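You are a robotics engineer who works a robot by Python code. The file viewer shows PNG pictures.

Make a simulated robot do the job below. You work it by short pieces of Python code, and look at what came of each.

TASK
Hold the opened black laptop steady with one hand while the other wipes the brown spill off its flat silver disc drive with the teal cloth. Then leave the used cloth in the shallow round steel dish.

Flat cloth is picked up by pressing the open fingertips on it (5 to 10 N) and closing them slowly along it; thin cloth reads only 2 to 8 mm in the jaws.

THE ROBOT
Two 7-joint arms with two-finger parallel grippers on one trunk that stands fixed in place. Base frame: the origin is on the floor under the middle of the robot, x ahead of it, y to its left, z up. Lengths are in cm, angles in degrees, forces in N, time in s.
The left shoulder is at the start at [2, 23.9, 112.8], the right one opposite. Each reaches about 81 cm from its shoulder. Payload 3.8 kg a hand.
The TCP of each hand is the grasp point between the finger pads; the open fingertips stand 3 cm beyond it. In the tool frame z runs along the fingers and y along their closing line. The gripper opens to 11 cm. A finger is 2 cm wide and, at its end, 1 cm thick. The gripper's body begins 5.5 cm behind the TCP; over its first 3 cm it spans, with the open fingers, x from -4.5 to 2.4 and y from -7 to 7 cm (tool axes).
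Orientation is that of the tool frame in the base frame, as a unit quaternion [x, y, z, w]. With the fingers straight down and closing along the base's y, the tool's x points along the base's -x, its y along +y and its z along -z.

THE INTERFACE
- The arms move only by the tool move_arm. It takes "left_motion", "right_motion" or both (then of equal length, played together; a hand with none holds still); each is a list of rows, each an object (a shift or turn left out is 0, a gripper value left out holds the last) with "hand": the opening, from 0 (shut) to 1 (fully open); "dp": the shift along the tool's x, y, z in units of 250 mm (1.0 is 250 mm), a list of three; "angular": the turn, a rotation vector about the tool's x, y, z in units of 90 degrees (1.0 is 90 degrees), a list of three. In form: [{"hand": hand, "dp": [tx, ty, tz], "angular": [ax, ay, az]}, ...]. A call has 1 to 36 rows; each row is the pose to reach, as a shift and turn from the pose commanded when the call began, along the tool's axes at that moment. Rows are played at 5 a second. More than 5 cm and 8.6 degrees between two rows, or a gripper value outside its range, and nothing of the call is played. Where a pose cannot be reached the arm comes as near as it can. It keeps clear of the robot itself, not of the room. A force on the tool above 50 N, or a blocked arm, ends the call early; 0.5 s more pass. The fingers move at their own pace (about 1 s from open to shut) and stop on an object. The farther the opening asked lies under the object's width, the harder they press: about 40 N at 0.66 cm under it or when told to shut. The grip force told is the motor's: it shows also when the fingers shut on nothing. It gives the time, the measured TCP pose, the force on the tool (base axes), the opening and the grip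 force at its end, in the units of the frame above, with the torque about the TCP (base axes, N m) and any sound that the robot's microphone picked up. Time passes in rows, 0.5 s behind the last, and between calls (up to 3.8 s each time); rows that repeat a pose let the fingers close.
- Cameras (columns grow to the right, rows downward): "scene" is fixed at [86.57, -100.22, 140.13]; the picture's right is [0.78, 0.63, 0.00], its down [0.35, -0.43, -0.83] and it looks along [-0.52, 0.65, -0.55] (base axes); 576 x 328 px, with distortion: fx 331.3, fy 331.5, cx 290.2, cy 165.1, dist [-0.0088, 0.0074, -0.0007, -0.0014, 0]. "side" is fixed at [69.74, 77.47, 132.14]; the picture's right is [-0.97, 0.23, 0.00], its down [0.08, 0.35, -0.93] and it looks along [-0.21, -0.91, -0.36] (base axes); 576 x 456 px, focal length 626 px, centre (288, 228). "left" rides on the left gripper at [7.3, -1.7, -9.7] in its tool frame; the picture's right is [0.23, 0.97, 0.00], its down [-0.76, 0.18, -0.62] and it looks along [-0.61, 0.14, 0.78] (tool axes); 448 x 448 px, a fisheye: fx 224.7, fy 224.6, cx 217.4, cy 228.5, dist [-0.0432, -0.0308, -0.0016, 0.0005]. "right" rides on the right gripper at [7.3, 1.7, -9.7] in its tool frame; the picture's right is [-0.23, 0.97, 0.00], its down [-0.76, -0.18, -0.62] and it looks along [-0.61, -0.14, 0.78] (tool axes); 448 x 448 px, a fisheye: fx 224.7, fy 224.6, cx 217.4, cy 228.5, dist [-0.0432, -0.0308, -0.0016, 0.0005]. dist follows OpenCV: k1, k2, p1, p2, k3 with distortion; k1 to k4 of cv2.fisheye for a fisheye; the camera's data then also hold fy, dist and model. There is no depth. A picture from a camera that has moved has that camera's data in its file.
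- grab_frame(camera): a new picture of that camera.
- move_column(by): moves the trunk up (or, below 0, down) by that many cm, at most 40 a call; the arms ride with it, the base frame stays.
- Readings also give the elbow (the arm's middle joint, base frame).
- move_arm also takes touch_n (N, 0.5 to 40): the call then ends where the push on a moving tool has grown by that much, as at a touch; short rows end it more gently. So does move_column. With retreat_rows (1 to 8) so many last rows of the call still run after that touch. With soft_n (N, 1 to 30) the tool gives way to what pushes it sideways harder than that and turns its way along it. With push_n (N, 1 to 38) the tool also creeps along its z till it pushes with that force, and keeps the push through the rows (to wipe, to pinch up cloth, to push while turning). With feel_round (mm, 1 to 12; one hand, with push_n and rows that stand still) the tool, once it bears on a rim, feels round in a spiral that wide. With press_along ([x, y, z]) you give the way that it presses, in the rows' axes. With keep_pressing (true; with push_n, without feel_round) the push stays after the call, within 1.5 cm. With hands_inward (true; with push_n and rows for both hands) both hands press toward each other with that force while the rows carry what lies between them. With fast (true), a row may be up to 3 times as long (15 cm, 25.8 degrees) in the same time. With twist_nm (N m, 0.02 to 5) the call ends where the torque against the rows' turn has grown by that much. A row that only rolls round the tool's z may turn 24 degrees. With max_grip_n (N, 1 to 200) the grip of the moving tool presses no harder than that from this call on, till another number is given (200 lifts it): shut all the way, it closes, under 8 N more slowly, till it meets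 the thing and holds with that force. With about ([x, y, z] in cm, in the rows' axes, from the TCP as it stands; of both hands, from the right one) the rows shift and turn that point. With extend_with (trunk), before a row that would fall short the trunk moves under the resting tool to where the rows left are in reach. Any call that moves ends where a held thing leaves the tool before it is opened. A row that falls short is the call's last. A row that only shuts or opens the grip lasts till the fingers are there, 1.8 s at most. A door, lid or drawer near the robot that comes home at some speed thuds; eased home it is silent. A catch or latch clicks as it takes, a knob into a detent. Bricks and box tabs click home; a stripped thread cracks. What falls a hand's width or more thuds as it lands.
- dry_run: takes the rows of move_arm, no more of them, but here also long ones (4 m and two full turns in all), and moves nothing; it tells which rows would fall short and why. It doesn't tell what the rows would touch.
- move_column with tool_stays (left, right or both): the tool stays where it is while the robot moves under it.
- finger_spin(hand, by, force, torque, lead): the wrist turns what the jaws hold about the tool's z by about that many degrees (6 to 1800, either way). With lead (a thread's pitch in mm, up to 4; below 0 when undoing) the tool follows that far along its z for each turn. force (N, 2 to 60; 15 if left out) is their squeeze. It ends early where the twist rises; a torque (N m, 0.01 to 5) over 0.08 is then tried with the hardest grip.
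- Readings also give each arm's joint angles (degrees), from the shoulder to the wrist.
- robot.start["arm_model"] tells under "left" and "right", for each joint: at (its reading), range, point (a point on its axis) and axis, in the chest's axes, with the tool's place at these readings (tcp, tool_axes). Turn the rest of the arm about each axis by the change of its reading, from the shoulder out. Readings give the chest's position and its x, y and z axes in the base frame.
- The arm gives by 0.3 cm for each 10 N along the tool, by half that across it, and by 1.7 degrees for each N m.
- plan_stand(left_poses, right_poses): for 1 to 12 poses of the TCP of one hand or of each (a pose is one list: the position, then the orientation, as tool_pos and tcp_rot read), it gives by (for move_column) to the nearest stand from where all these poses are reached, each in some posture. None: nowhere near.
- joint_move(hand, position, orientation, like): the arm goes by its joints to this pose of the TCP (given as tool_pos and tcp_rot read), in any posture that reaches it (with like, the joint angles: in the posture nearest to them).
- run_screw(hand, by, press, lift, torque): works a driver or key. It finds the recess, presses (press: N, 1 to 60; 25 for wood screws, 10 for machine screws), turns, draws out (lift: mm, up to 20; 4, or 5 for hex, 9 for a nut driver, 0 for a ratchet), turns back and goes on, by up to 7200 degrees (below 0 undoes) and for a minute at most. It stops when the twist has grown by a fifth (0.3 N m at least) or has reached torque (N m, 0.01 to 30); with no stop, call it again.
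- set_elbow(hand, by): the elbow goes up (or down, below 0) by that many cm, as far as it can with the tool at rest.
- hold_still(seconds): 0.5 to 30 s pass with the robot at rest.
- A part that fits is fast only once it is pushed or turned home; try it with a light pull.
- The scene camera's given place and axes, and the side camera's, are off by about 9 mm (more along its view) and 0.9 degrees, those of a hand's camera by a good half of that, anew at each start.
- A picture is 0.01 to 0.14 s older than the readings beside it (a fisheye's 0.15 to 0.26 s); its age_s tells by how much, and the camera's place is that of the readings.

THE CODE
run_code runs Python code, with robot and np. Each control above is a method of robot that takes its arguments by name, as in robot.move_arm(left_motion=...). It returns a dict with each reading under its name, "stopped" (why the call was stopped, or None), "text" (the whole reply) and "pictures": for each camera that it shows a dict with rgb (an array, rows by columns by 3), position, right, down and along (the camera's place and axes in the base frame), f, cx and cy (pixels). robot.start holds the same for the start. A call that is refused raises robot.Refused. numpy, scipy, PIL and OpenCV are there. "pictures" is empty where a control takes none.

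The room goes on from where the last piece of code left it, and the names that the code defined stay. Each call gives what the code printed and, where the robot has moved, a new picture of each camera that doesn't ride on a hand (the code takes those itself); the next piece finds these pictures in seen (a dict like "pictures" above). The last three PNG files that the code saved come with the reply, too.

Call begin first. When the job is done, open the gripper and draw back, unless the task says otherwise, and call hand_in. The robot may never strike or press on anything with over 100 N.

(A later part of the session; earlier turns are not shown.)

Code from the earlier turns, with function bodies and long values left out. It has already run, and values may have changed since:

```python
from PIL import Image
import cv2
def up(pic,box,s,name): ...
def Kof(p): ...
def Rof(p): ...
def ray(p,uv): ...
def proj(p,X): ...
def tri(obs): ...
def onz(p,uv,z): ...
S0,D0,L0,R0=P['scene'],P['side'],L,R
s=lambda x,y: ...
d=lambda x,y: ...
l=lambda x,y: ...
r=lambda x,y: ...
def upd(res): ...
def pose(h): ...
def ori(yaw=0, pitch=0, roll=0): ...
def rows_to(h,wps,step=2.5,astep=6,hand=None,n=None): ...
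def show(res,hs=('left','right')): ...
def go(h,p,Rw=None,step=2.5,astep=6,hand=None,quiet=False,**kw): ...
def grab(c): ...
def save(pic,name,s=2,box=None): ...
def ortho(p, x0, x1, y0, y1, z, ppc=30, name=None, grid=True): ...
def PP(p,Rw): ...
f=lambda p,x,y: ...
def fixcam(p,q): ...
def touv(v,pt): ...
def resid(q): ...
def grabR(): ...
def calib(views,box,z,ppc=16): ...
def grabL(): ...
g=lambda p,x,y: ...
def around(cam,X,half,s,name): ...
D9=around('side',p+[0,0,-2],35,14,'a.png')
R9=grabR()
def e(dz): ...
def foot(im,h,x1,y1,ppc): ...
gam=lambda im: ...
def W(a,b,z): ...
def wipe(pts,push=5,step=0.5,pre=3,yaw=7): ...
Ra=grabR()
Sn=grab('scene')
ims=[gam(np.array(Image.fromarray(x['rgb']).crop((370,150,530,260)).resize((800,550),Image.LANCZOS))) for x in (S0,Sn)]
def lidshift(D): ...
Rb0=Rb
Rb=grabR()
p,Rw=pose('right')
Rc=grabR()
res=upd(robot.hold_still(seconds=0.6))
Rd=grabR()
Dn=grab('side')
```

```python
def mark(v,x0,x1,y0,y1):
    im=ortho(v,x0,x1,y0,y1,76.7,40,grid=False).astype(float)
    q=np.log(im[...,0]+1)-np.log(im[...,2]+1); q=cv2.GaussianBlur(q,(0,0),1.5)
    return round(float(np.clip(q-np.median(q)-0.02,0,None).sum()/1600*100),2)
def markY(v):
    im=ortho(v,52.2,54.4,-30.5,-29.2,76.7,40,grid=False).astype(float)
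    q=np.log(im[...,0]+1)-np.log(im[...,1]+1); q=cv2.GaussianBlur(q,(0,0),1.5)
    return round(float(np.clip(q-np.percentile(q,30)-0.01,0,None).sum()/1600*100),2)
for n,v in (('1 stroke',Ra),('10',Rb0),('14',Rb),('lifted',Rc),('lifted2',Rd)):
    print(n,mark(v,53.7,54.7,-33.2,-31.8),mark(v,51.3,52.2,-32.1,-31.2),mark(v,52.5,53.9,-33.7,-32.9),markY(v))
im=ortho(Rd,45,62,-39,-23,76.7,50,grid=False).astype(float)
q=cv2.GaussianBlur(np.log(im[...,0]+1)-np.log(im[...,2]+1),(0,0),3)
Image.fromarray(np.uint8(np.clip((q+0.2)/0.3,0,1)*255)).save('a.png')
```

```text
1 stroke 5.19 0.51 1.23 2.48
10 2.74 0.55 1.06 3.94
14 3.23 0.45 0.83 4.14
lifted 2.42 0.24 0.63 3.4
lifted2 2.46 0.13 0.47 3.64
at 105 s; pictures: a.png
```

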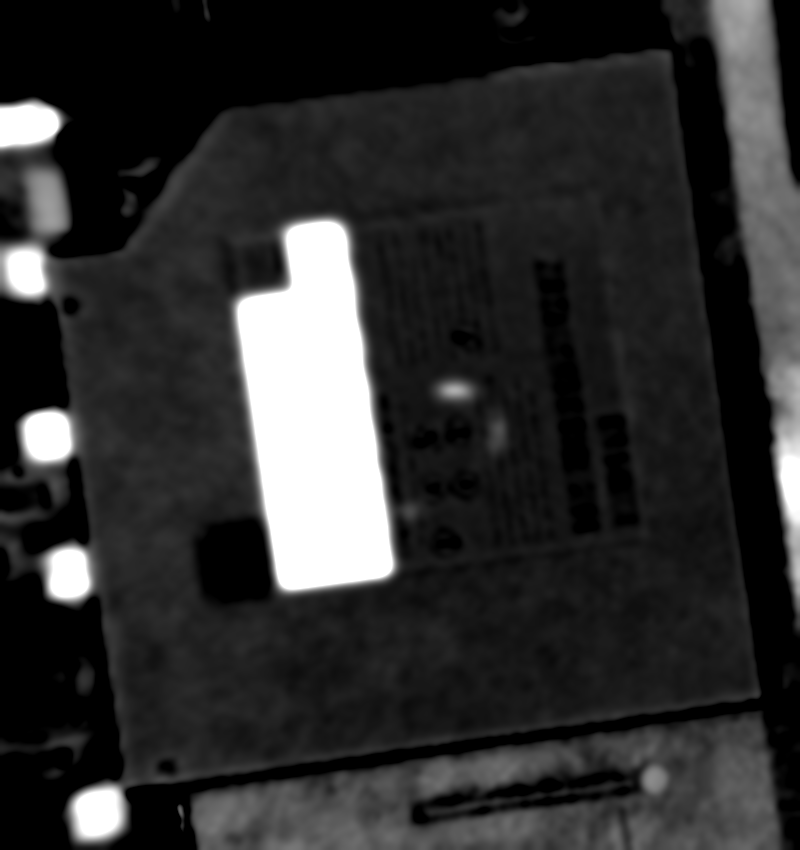

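```python
go('right',W(0,-1,83),ori(7),step=1.2,quiet=True)
res=go('right',W(0,-1,79.4),ori(7),step=0.25,touch_n=2.5); show(res,('left',))
if res['stopped'] and res['left_force'][2]>7:
    res=wipe([(-2,-2.6),(1.5,-2.6),(1.5,-1.6),(-2,-1.6),(-2,-0.5),(1.5,-0.5),(1.5,0.6),(-2,0.6)],push=11,step=0.75,pre=4)
    res=wipe([(-0.5,2),(-0.5,-3.5),(0.5,-3.5),(0.5,2),(-0.3,2),(-0.3,-4.5)],push=11,step=0.8,pre=1)
p,Rw=pose('right')
go('right',p+[0,0,3],ori(7),step=0.6,quiet=True)
go('right',[55,-41,84],ori(7),step=1.2)
res=upd(robot.hold_still(seconds=0.6))
Re=grabR()
for n,v in (('before',Rd),('after',Re)):
    print(n,mark(v,53.7,54.7,-33.2,-31.8),mark(v,51.3,52.2,-32.1,-31.2),mark(v,52.5,53.9,-33.7,-32.9),markY(v))
Image.fromarray(np.hstack([ortho(v,44,63,-41,-21,76.7,45,grid=False) for v in (Rd,Re)])).save('b.png')
print(lidshift(grab('side')))
```

```text
t 110.8 stopped: stopped in row 14 (right hand): the force on the tool changed by as much as was asked; the commanded pose now lies on the row's line, as far along as the tool got
  right [53.46, -31.51, 80.25] [-0.06, 0.998, -0.001, 0.002] F [-0.5, -0.4, 0.5] T [-0.01, 0.0, -0.09] gap 0.66 28.9 elbow [26.13, -41.92, 93.55] J [59.1, 37.8, -48.2, 76.0, 60.7, -103.2, 18.9]
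   ["right joints allow a turn about the tool's z of: [160.0, -190.0]", "stopped in row 14 (right hand): the force on the tool changed by as much as was asked; the commanded pose now lies on the row's line, as far along as the tool got"]
t 110.8 stopped: stopped in row 14 (right hand): the force on the tool changed by as much as was asked; the commanded pose now lies on the row's line, as far along as the tool got
  left [43.88, -1.73, 79.96] [-0.062, 0.998, -0.001, 0.002] F [-0.6, 2.1, 12.2] T [0.12, 0.1, 0.01] gap 0.0 30.8 elbow [34.26, 26.3, 102.88] J [84.7, 9.4, -95.6, 85.5, 85.1, -83.0, 83.7]
   ["right joints allow a turn about the tool's z of: [160.0, -190.0]", "stopped in row 14 (right hand): the force on the tool changed by as much as was asked; the commanded pose now lies on the row's line, as far along as the tool got"]
t 118.1 stopped: None
  left [43.87, -1.73, 79.96] [-0.062, 0.998, -0.001, 0.002] F [-0.7, 1.2, 11.3] T [0.1, 0.12, 0.03] gap 0.0 30.9 elbow [33.96, 26.16, 102.38] J [84.7, 9.4, -95.6, 85.4, 85.0, -83.0, 83.7]
  right [51.4, -29.85, 80.21] [-0.06, 0.998, 0.0, 0.006] F [3.4, 0.1, 9.9] T [-0.02, -0.03, -0.06] gap 0.66 29.3 elbow [24.93, -42.53, 92.48] J [55.7, 39.0, -46.4, 83.5, 60.5, -104.7, 23.3]
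   ["right joints allow a turn about the tool's z of: [150.0, -200.0]"]
t 124.8 stopped: None
  left [43.87, -1.73, 79.97] [-0.061, 0.998, -0.003, 0.003] F [-0.3, 0.6, 11.7] T [0.06, 0.09, -0.03] gap 0.0 31.3 elbow [33.96, 26.16, 102.38] J [84.6, 9.4, -95.5, 85.4, 84.9, -83.0, 83.7]
  right [53.75, -35.04, 80.27] [-0.06, 0.998, 0.001, 0.002] F [-0.7, 3.8, 10.9] T [0.01, 0.06, -0.12] gap 0.66 29.0 elbow [25.41, -42.78, 93.78] J [58.0, 39.7, -45.0, 73.1, 59.6, -102.8, 13.2]
   ["right joints allow a turn about the tool's z of: [170.0, -190.0]"]
t 127.9 stopped: None
  right [54.97, -40.95, 83.82] [-0.059, 0.998, -0.001, 0.0] F [-0.3, 0.3, -0.3] T [0.01, 0.0, -0.07] gap 0.66 28.3 elbow [25.53, -43.64, 96.8] J [64.3, 41.5, -44.1, 63.7, 59.5, -104.9, 3.5]
   ["right joints allow a turn about the tool's z of: [180.0, -180.0]"]
before 2.46 0.13 0.47 3.64
after 2.74 0.22 0.56 3.6
5.48
at 129 s; pictures: scene, side, b.png
```

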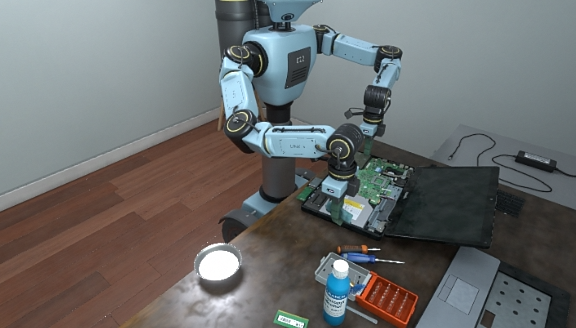

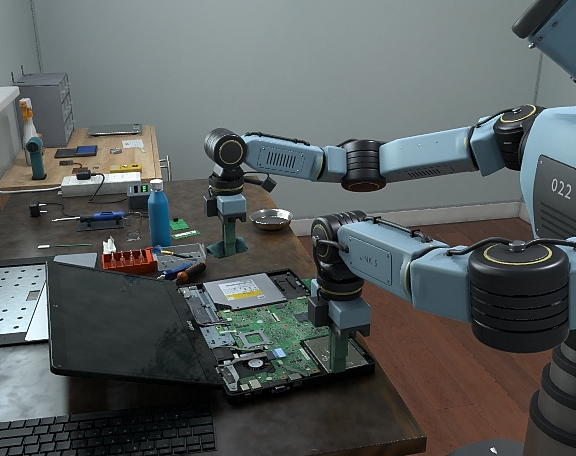

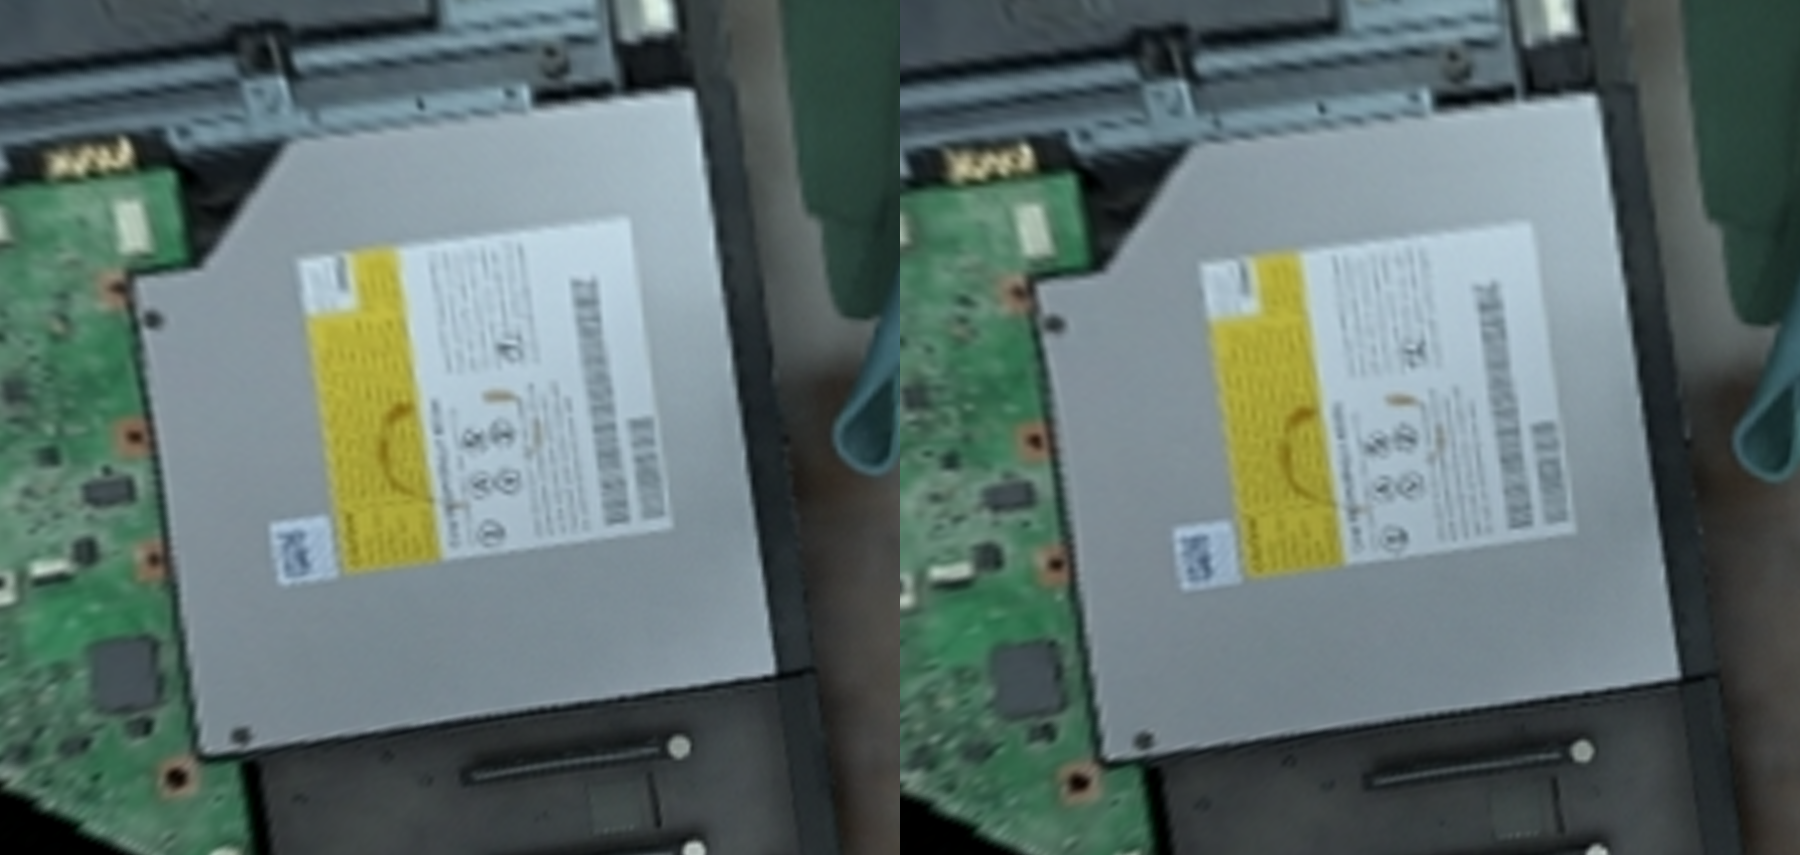

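```python
p,Rw=pose('left')
go('left',p+[0,0,3],Rw,step=0.5,quiet=True)
go('left',[41,2,94],ori(7),step=2)
print(robot.dry_run(right_motion=rows_to('right',[([42,-62,88],ori(-20)),([40,-69.5,86],ori(-40)),([40,-69.5,79],ori(-40))]))['text'])
go('right',[42,-62,88],ori(-20),step=1.5)
res=upd(robot.hold_still(seconds=0.6))
Rf=grabR(); save(Rf,'a.png',2)
go('right',[43,-73,87],ori(-40),step=1.5)
res=upd(robot.hold_still(seconds=0.6))
Rg=grabR(); save(Rg,'b.png',2)
Image.fromarray(np.hstack([ortho(v,31,49,-78,-60,77.3,45) for v in (Rf,Rg)])).save('c.png')
```

```text
t 131.8 stopped: None
  left [40.83, 1.8, 94.04] [-0.063, 0.998, 0.001, 0.001] F [0.5, -0.4, 0.2] T [-0.01, 0.01, -0.05] gap 0.0 31.2 elbow [33.54, 30.61, 109.99] J [95.6, 17.3, -85.4, 98.0, 96.1, -95.6, 88.4]
   ["left joints allow a turn about the tool's z of: [260.0, -80.0]"]
every row is in reach
t 136.2 stopped: None
  right [41.9, -61.95, 88.32] [0.174, 0.985, 0.002, -0.001] F [0.6, 0.1, -0.3] T [0.04, 0.01, 0.12] gap 0.62 28.6 elbow [14.13, -53.29, 100.59] J [52.4, 68.4, -31.0, 66.4, 68.2, -105.4, 8.1]
   ["right joints allow a turn about the tool's z of: [170.0, -180.0]"]
t 138.7 stopped: None
  right [42.78, -71.03, 87.05] [0.313, 0.95, 0.0, 0.0] F [-0.4, -1.3, -0.6] T [-0.05, 0.02, 0.08] gap 0.62 28.2 elbow [23.66, -48.21, 106.51] J [83.6, 52.5, -39.7, 10.3, 44.7, -93.5, -8.9]
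   ['right hand out of reach, approached as far as the arm can: row 7 (row 7: the arm is stretched; short by 0.6 cm and 1.0 degrees)', "right joints allow a turn about the tool's z of: [180.0, -160.0]"]
at 139 s; pictures: scene, side, a.png, b.png, c.png
```

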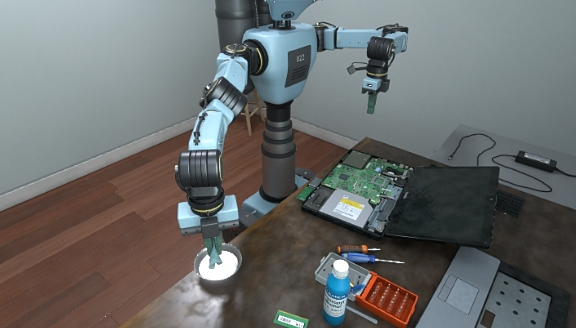

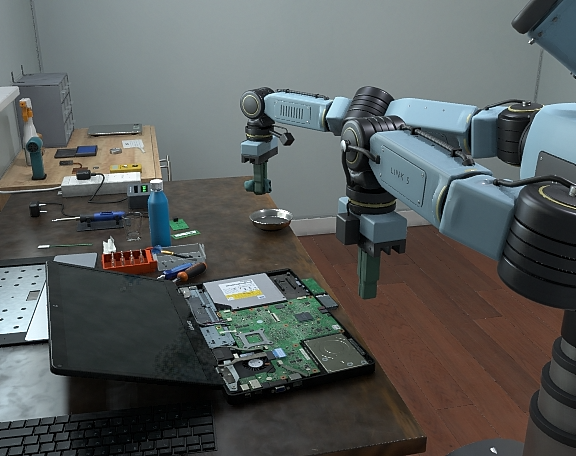

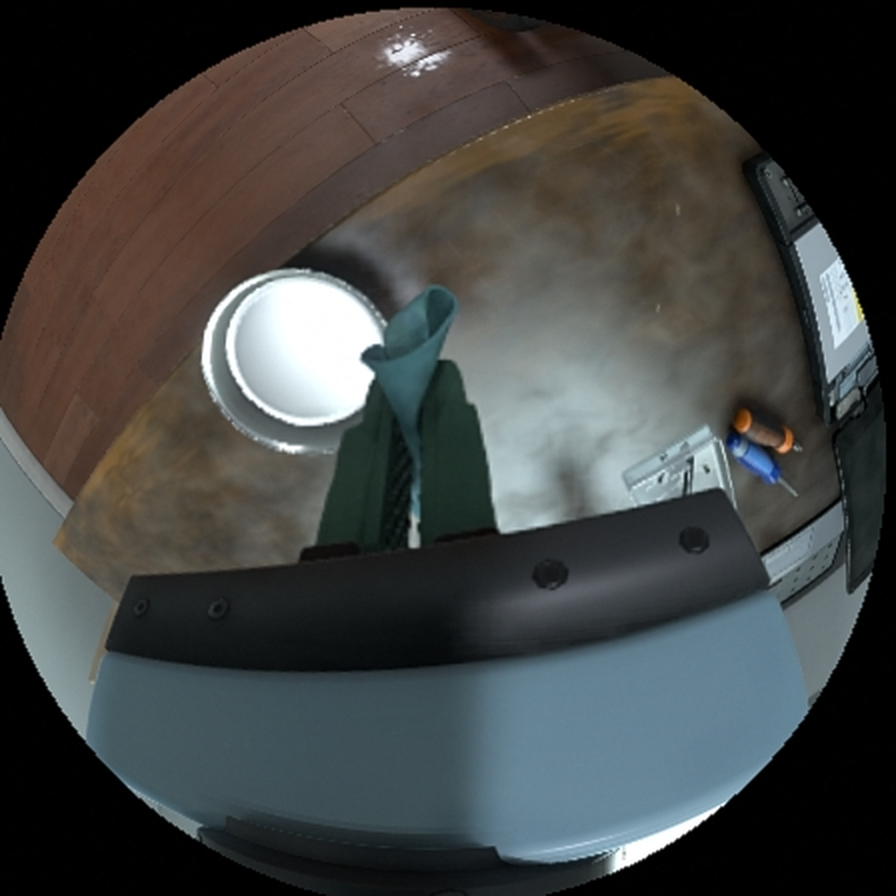

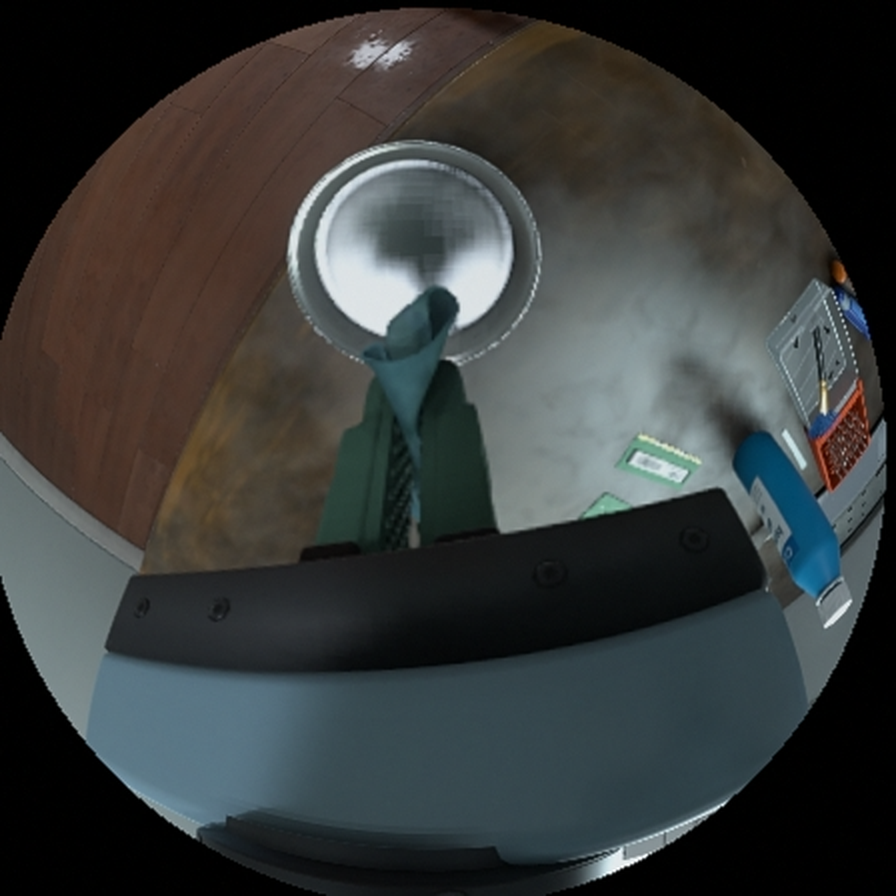

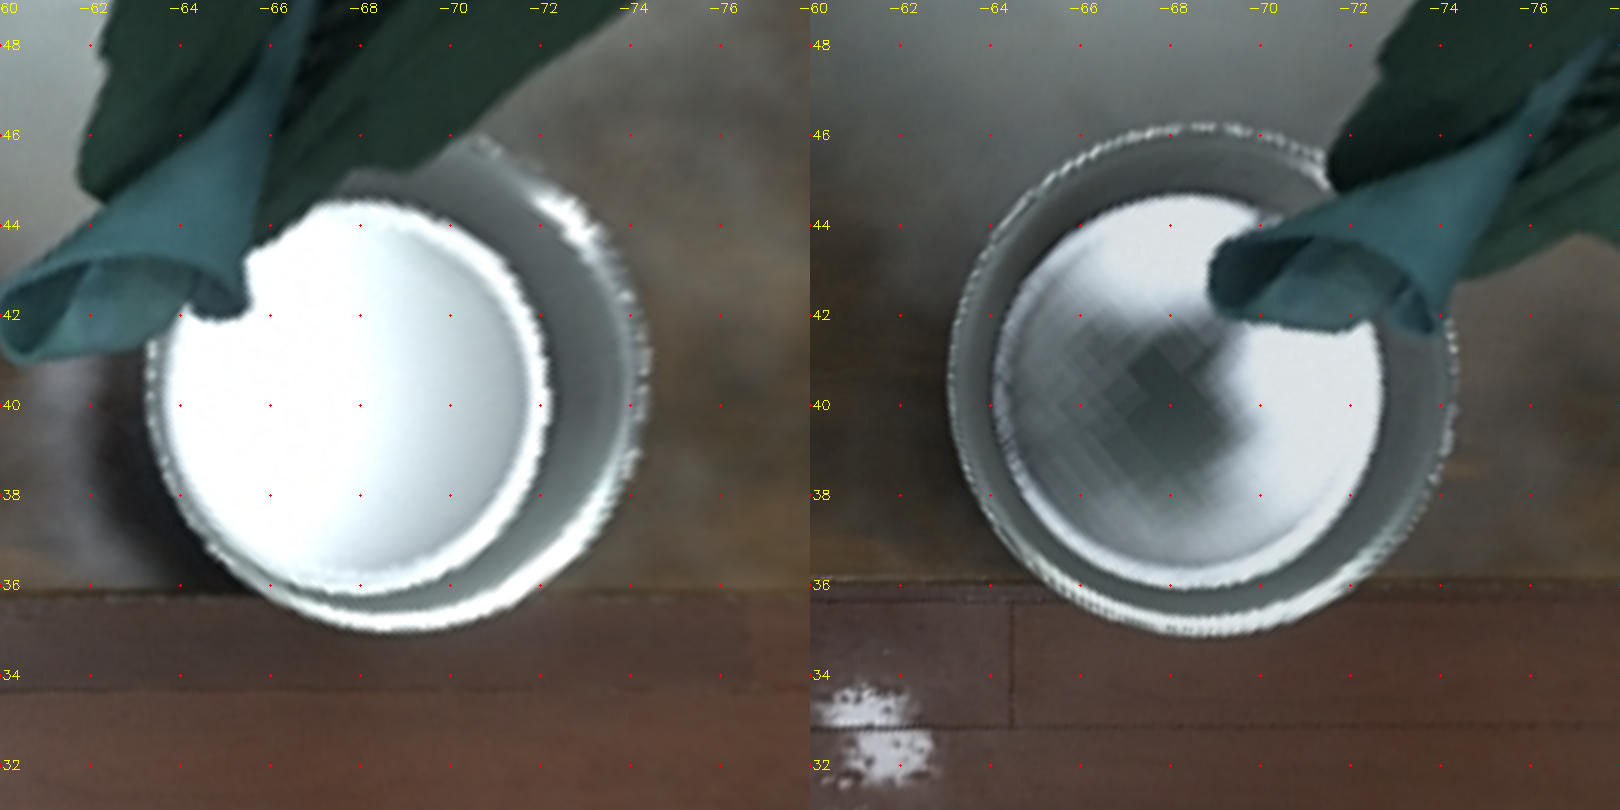

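```python
go('right',[40.4,-68.6,85],ori(-40),step=1)
go('right',[40.4,-68.6,81.5],ori(-40),step=0.7)
res=upd(robot.hold_still(seconds=0.6))
save(grabR(),'a.png',2)
res=go('right',[40.4,-68.6,78.6],ori(-40),step=0.2,touch_n=2)
res=upd(robot.hold_still(seconds=0.6)); show(res,('right',))
save(grabR(),'b.png',2)
p,Rw=pose('right'); _=around('scene',p+[0,0,-2],40,10,'c.png')
```

```text
t 140.5 stopped: None
  right [40.34, -68.59, 85.16] [0.341, 0.94, -0.001, -0.001] F [-1.8, -0.2, -0.6] T [0.01, 0.02, 0.11] gap 0.62 27.9 elbow [15.14, -52.82, 100.56] J [57.1, 66.9, -34.8, 48.4, 64.3, -99.3, 13.0]
   ["right joints allow a turn about the tool's z of: [160.0, -180.0]"]
t 141.9 stopped: None
  right [40.47, -68.62, 81.54] [0.342, 0.94, 0.0, -0.001] F [-0.2, -0.1, -0.3] T [0.01, -0.01, 0.12] gap 0.62 28.4 elbow [15.3, -52.54, 99.47] J [53.1, 65.6, -34.4, 46.5, 65.0, -94.8, 12.7]
   ["right joints allow a turn about the tool's z of: [160.0, -180.0]"]
t 145.2 stopped: stopped in row 11 (right hand): the force on the tool changed by as much as was asked; the commanded pose now lies on the row's line, as far along as the tool got
  right [40.44, -68.56, 79.7] [0.342, 0.94, 0.0, -0.001] F [0.3, -0.4, 0.7] T [0.0, 0.0, 0.12] gap 0.62 28.2 elbow [15.51, -52.44, 98.77] J [51.1, 64.8, -34.1, 45.4, 65.2, -92.6, 12.3]
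   ["right joints allow a turn about the tool's z of: [160.0, -180.0]", "stopped in row 11 (right hand): the force on the tool changed by as much as was asked; the commanded pose now lies on the row's line, as far along as the tool got"]
t 145.8 stopped: None
  right [40.44, -68.57, 79.7] [0.342, 0.94, 0.0, -0.001] F [-0.1, -0.3, 1.0] T [-0.01, 0.0, 0.1] gap 0.62 28.4 elbow [15.51, -52.44, 98.77] J [51.1, 64.8, -34.1, 45.4, 65.2, -92.6, 12.3]
at 146 s; pictures: scene, side, a.png, b.png, c.png
```

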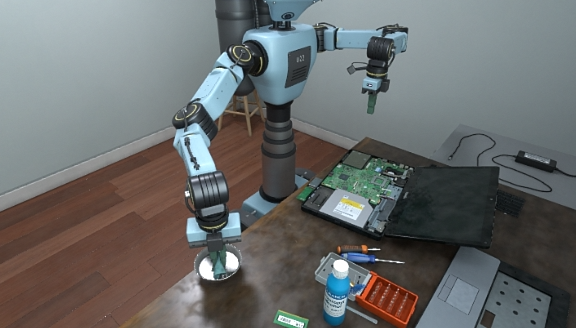

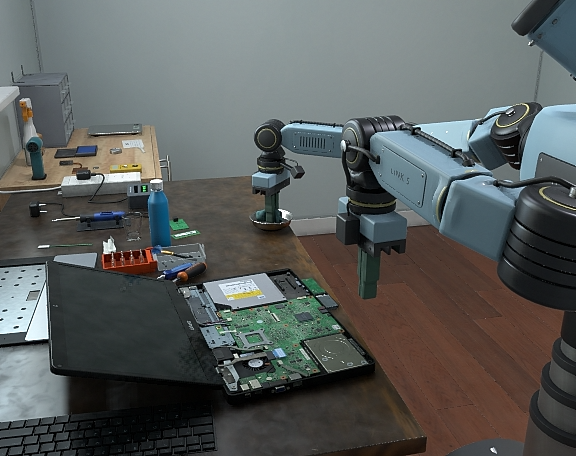

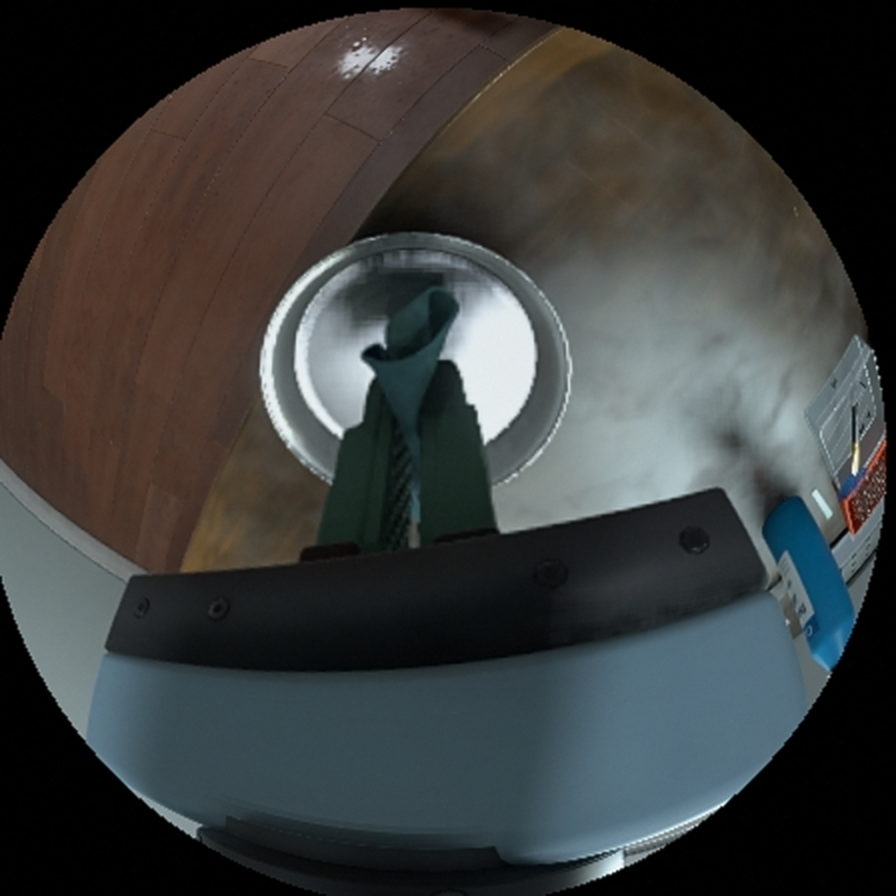

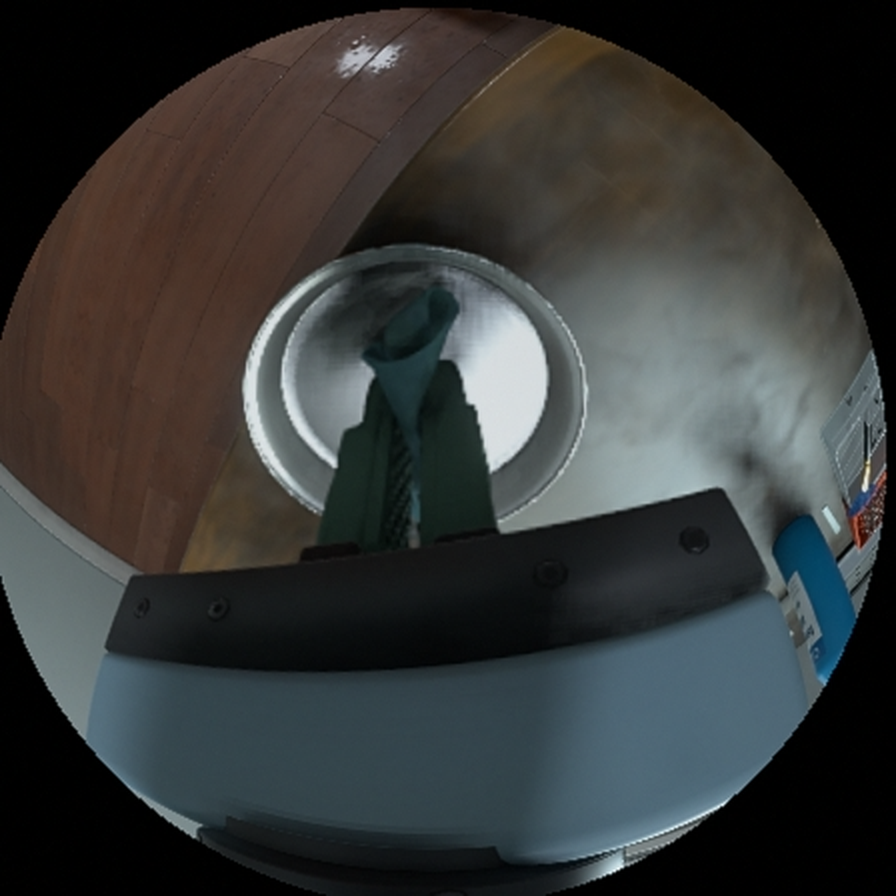

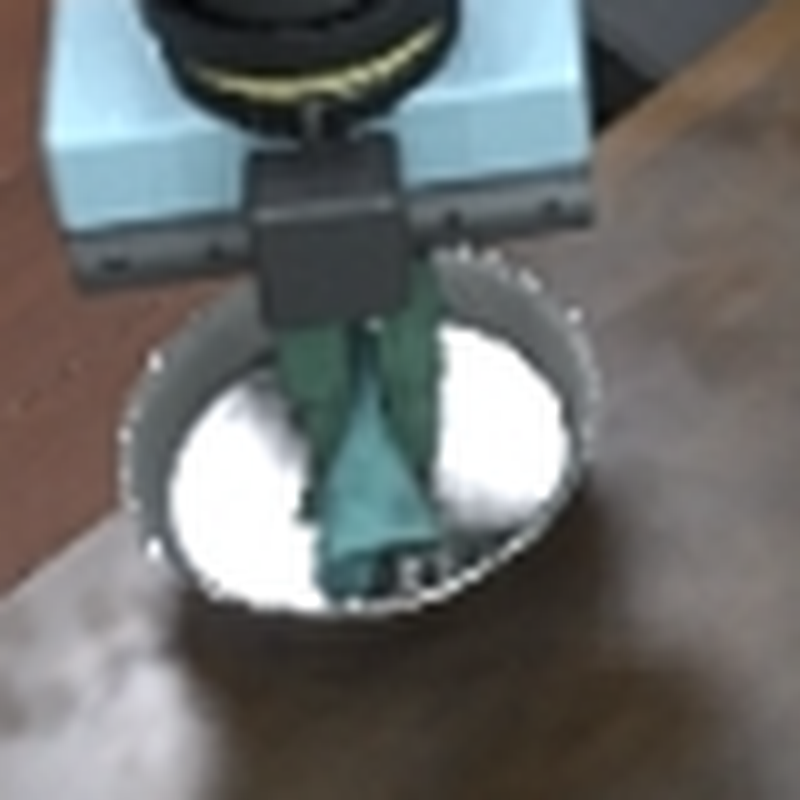

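```python
Dn=grab('side'); Sn=grab('scene'); Rh=grabR()
cr=lambda x,b,s: np.array(Image.fromarray(x['rgb']).crop(b).resize(((b[2]-b[0])*s,(b[3]-b[1])*s),Image.LANCZOS))
Image.fromarray(np.hstack([gam(cr(x,(240,190,305,245),12)) for x in (D0,Dn)])).save('a.png')
Image.fromarray(np.hstack([cr(x,(185,235,255,300),11) for x in (S0,Sn)])).save('b.png')
Image.fromarray(np.hstack([ortho(v,31,49,-78,-60,77.3,45) for v in (Rg,Rh)])).save('c.png')
```

```text
at 146 s; pictures: a.png, b.png, c.png
```

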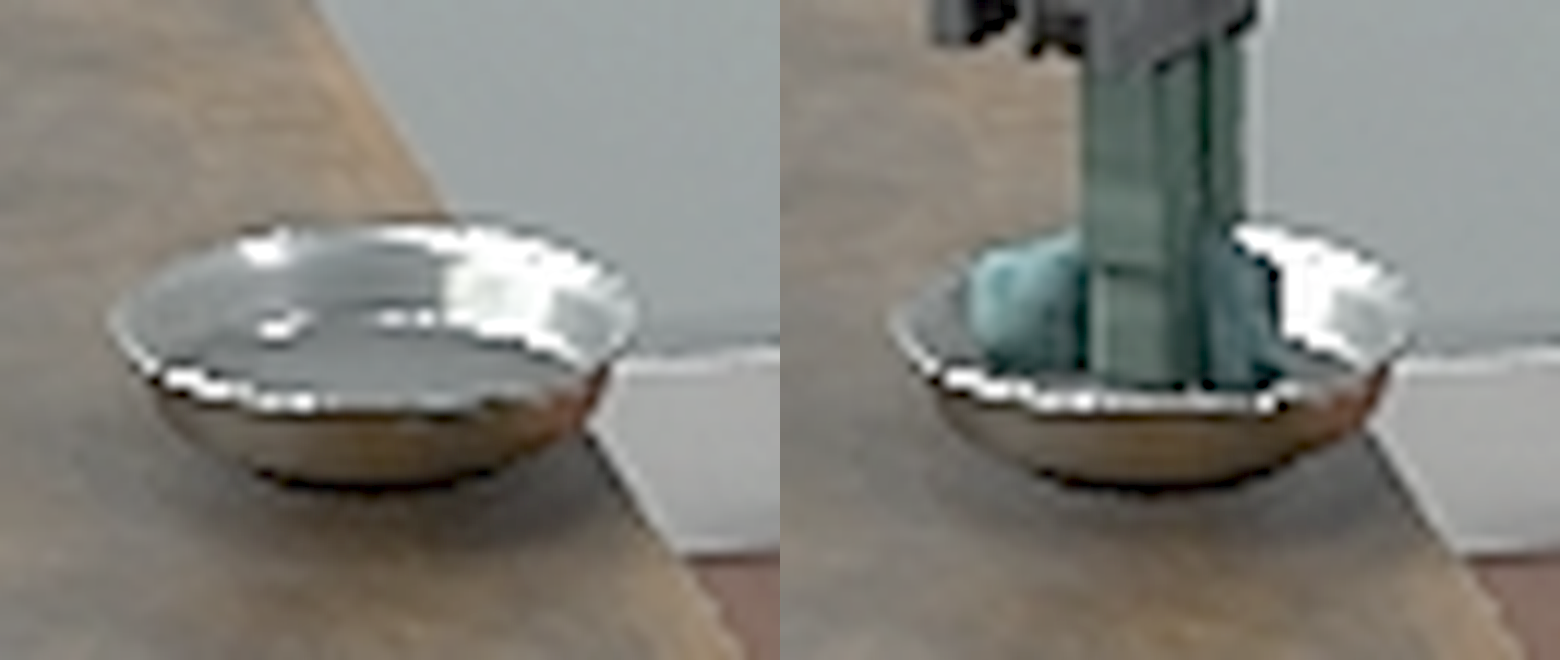

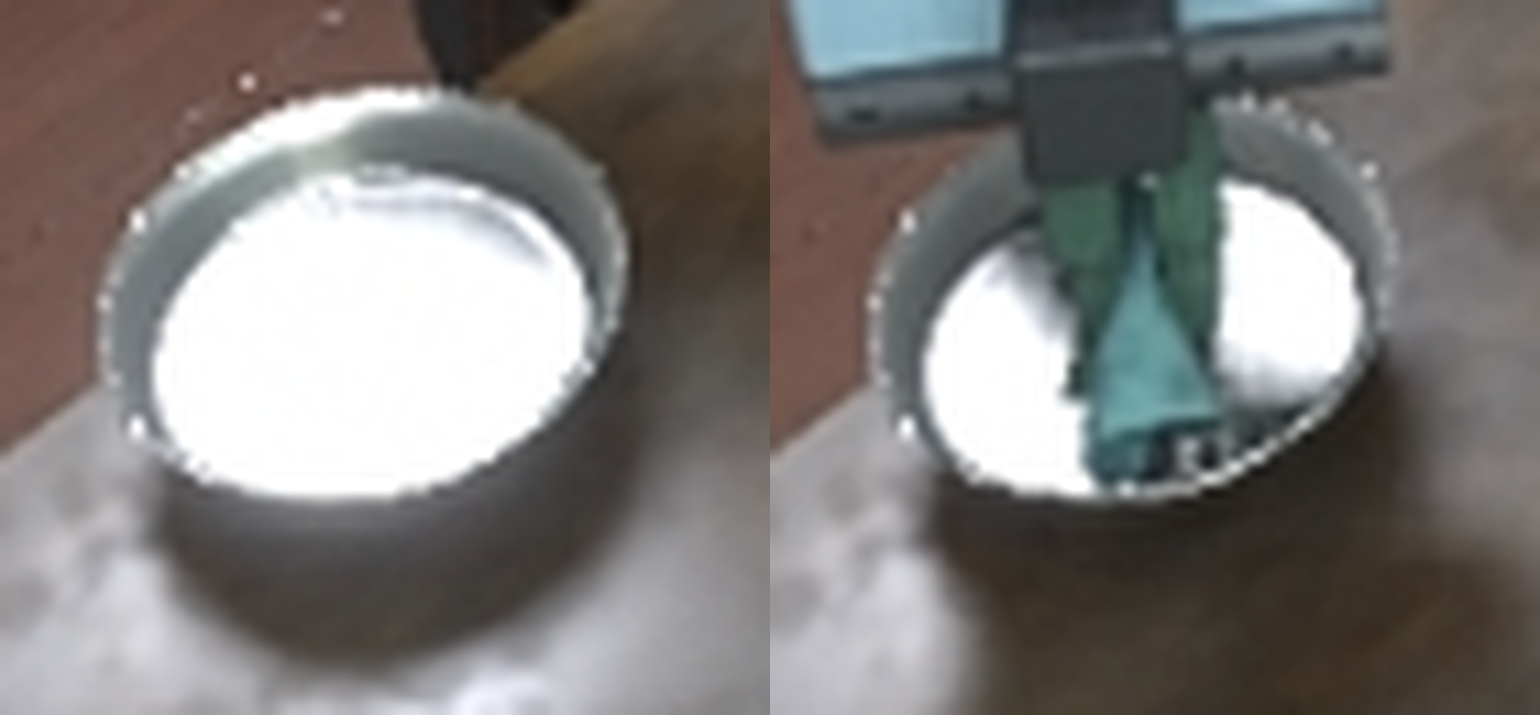

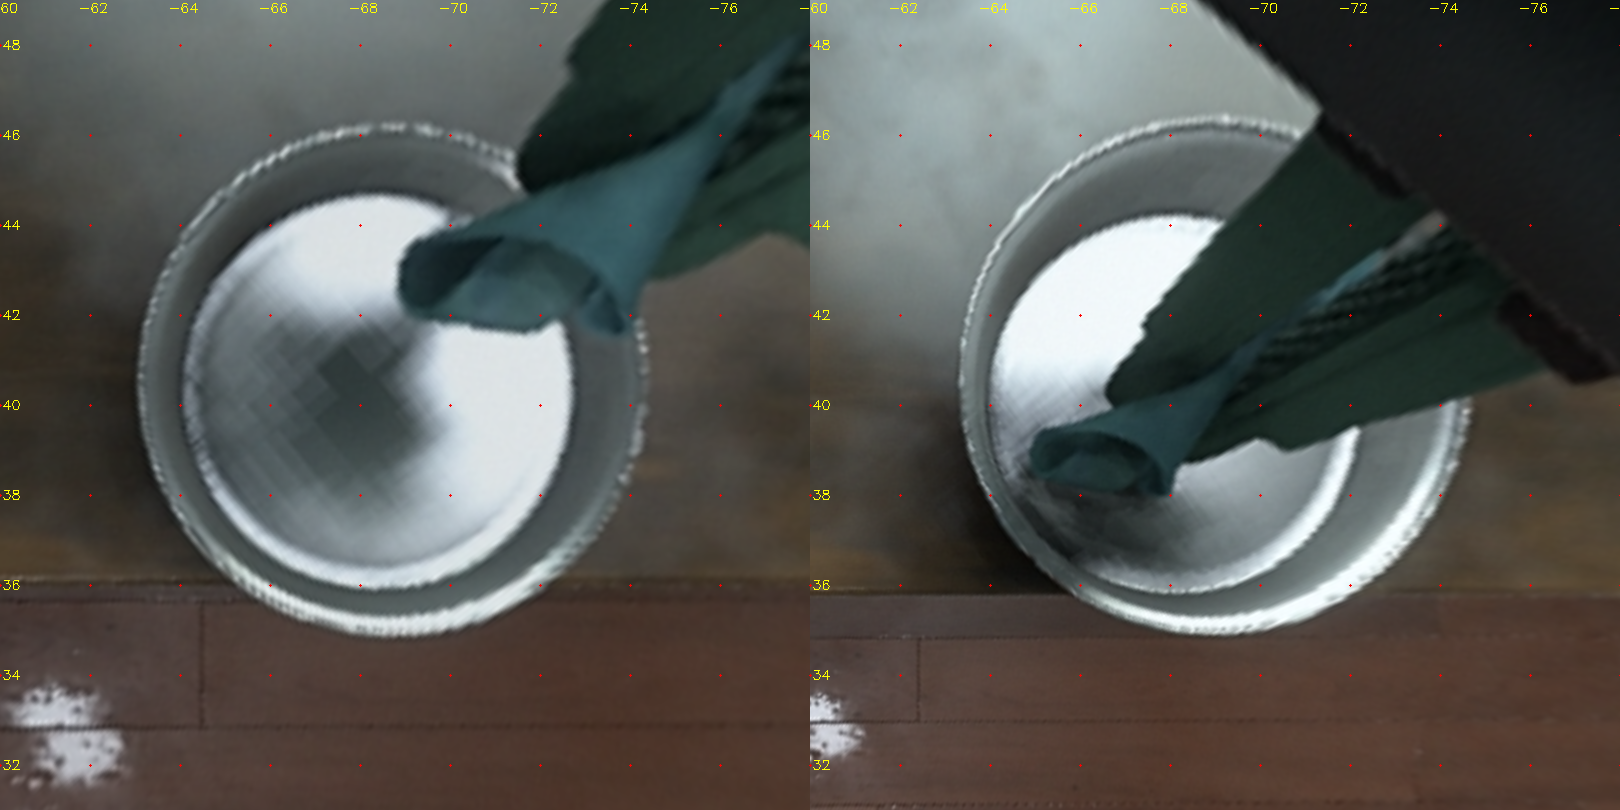

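```python
rows=[{'hand':v/11} for v in np.linspace(0.6,5.2,12)]+[{'hand':5.2/11}]*3
res=upd(robot.move_arm(right_motion=rows)); show(res,('right',))
save(grabR(),'a.png',2)
p,Rw=pose('right')
go('right',p+[0,0,6],Rw,step=0.5)
res=upd(robot.hold_still(seconds=1))
save(grabR(),'b.png',2)
Dn=grab('side'); Sn=grab('scene')
Image.fromarray(np.hstack([gam(cr(Dn,(240,180,305,245),11)),cr(Sn,(185,230,255,295),11)])).save('c.png')
```

```text
t 148.9 stopped: None
  right [40.47, -68.63, 79.73] [0.341, 0.94, 0.002, 0.0] F [0.8, -0.5, 0.8] T [0.01, 0.04, 0.03] gap 5.25 0.1 elbow [15.51, -52.44, 98.77] J [51.1, 64.9, -33.9, 45.2, 65.4, -92.5, 11.9]
   ["right joints allow a turn about the tool's z of: [160.0, -180.0]"]
t 151.8 stopped: None
  right [40.33, -68.54, 85.63] [0.341, 0.94, 0.002, 0.0] F [-0.2, 0.5, -0.8] T [0.01, -0.01, 0.01] gap 5.25 0.0 elbow [15.13, -53.18, 100.52] J [56.8, 67.0, -33.2, 48.8, 63.7, -100.2, 13.1]
   ["right joints allow a turn about the tool's z of: [160.0, -180.0]"]
at 153 s; pictures: scene, side, a.png, b.png, c.png
```

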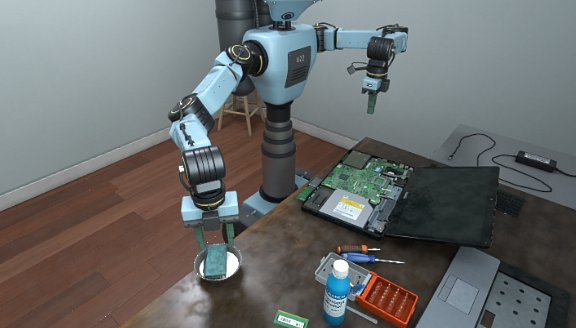

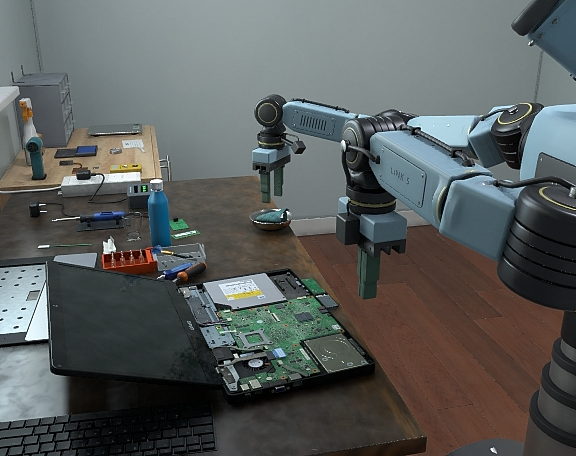

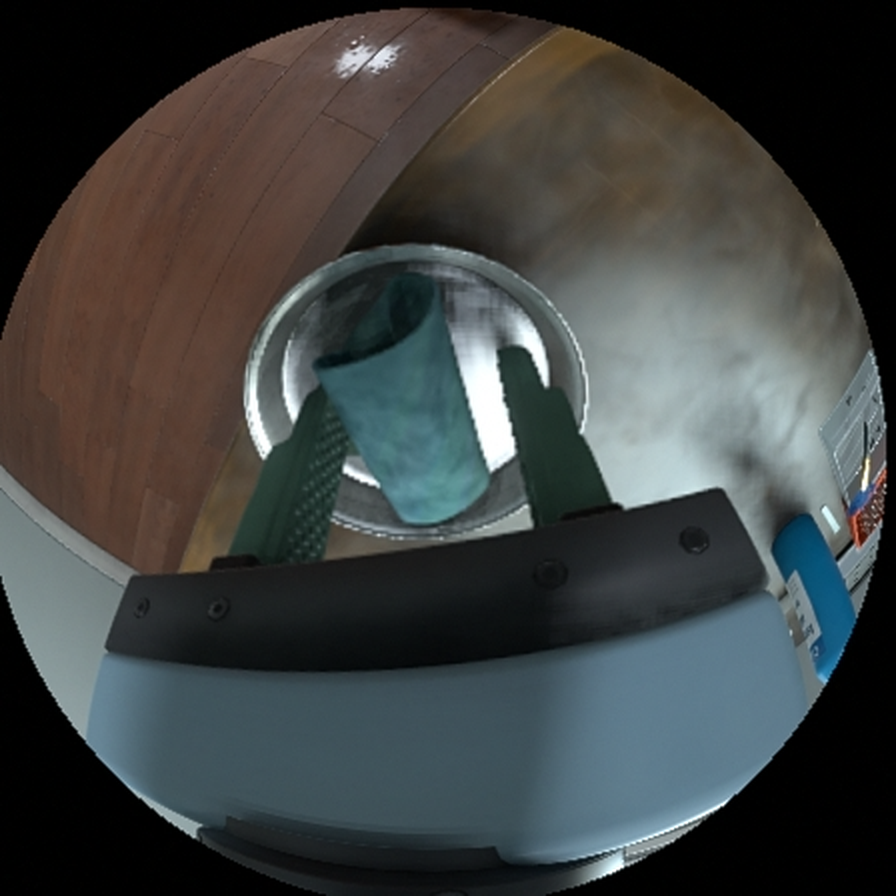

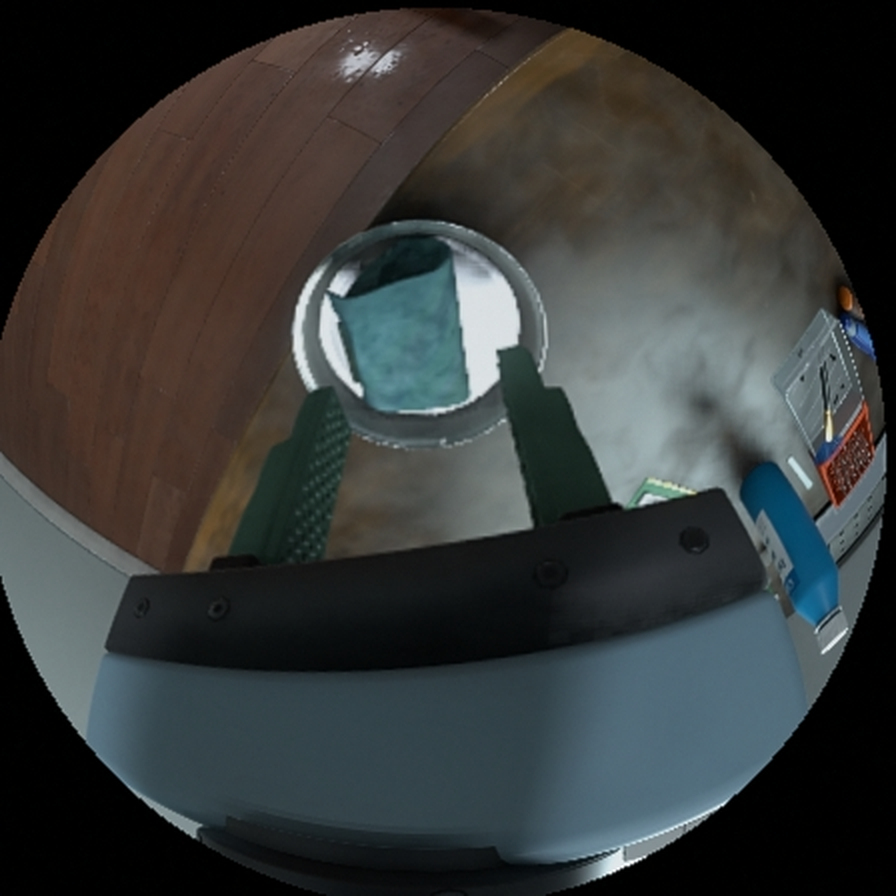

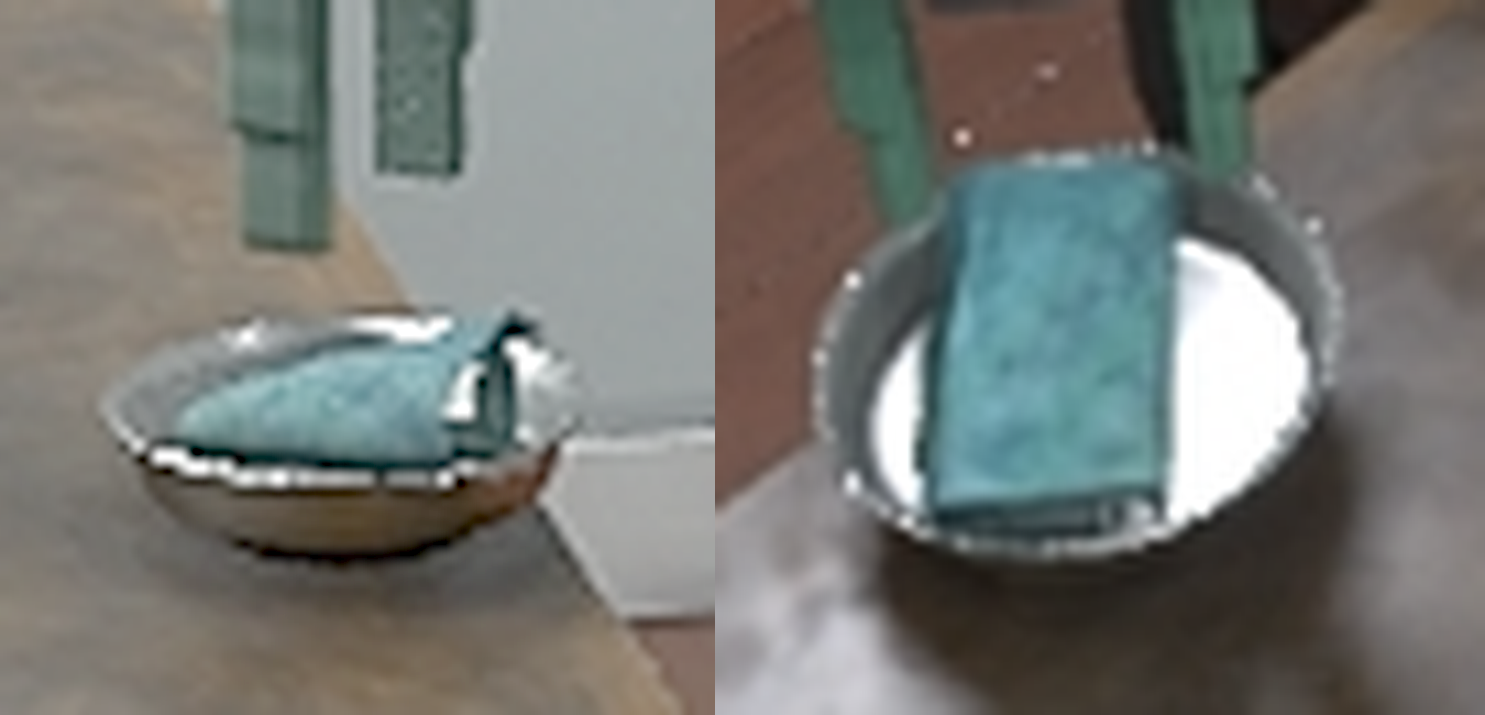

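```python
go('right',[38,-64,93],ori(-30),step=1.5,hand=1)
go('right',[33,-50,96],ori(-10),step=2,hand=1)
go('left',[38,6,98],ori(7),step=2,hand=1)
res=upd(robot.hold_still(seconds=4)); show(res)
Dn=grab('side'); Sn=grab('scene'); print('lid px',lidshift(Dn))
Image.fromarray(np.vstack([cr(x,(180,135,540,328),3) for x in (S0,Sn)])).save('a.png')
Image.fromarray(np.hstack([cr(x,(30,170,400,420),2) for x in (D0,Dn)])).save('b.png')
save(grabR(),'c.png',2)
```

```text
t 154.3 stopped: None
  right [38.11, -63.86, 93.3] [0.26, 0.966, -0.002, 0.002] F [-0.6, 0.0, 0.0] T [-0.01, -0.05, 0.01] gap 10.99 0.1 elbow [11.21, -54.58, 102.44] J [53.2, 75.5, -29.0, 70.5, 72.3, -109.9, 17.1]
   ["right joints allow a turn about the tool's z of: [150.0, -190.0]"]
t 156.3 stopped: None
  right [32.86, -49.88, 95.84] [0.088, 0.996, 0.0, -0.001] F [0.0, 0.1, -0.1] T [-0.02, 0.02, -0.02] gap 10.99 0.0 elbow [4.35, -56.26, 107.3] J [41.5, 90.6, -26.2, 107.9, 95.3, -104.4, 28.3]
   ["right joints allow a turn about the tool's z of: [140.0, -200.0]"]
t 157.6 stopped: None
  left [37.94, 5.98, 97.98] [-0.061, 0.998, -0.002, 0.0] F [1.0, 0.5, -0.5] T [-0.02, -0.02, -0.01] gap 10.98 0.1 elbow [32.37, 35.0, 111.59] J [99.0, 25.0, -81.0, 107.5, 101.9, -99.5, 91.3]
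   ["left joints allow a turn about the tool's z of: [260.0, -80.0]"]
t 161.6 stopped: None
  left [37.96, 5.97, 97.95] [-0.061, 0.998, -0.001, -0.001] F [-0.1, -1.0, 0.5] T [-0.02, 0.0, -0.04] gap 10.98 0.0 elbow [31.89, 35.08, 111.38] J [98.9, 24.9, -81.1, 107.4, 101.9, -99.6, 91.2]
  right [32.86, -49.97, 96.01] [0.09, 0.996, 0.001, -0.002] F [-0.7, 0.2, -0.7] T [-0.02, -0.02, 0.0] gap 10.99 0.0 elbow [4.71, -56.08, 107.34] J [41.5, 90.5, -26.2, 107.7, 95.3, -104.5, 28.2]
lid px 5.48
at 162 s; pictures: scene, side, a.png, b.png, c.png
```

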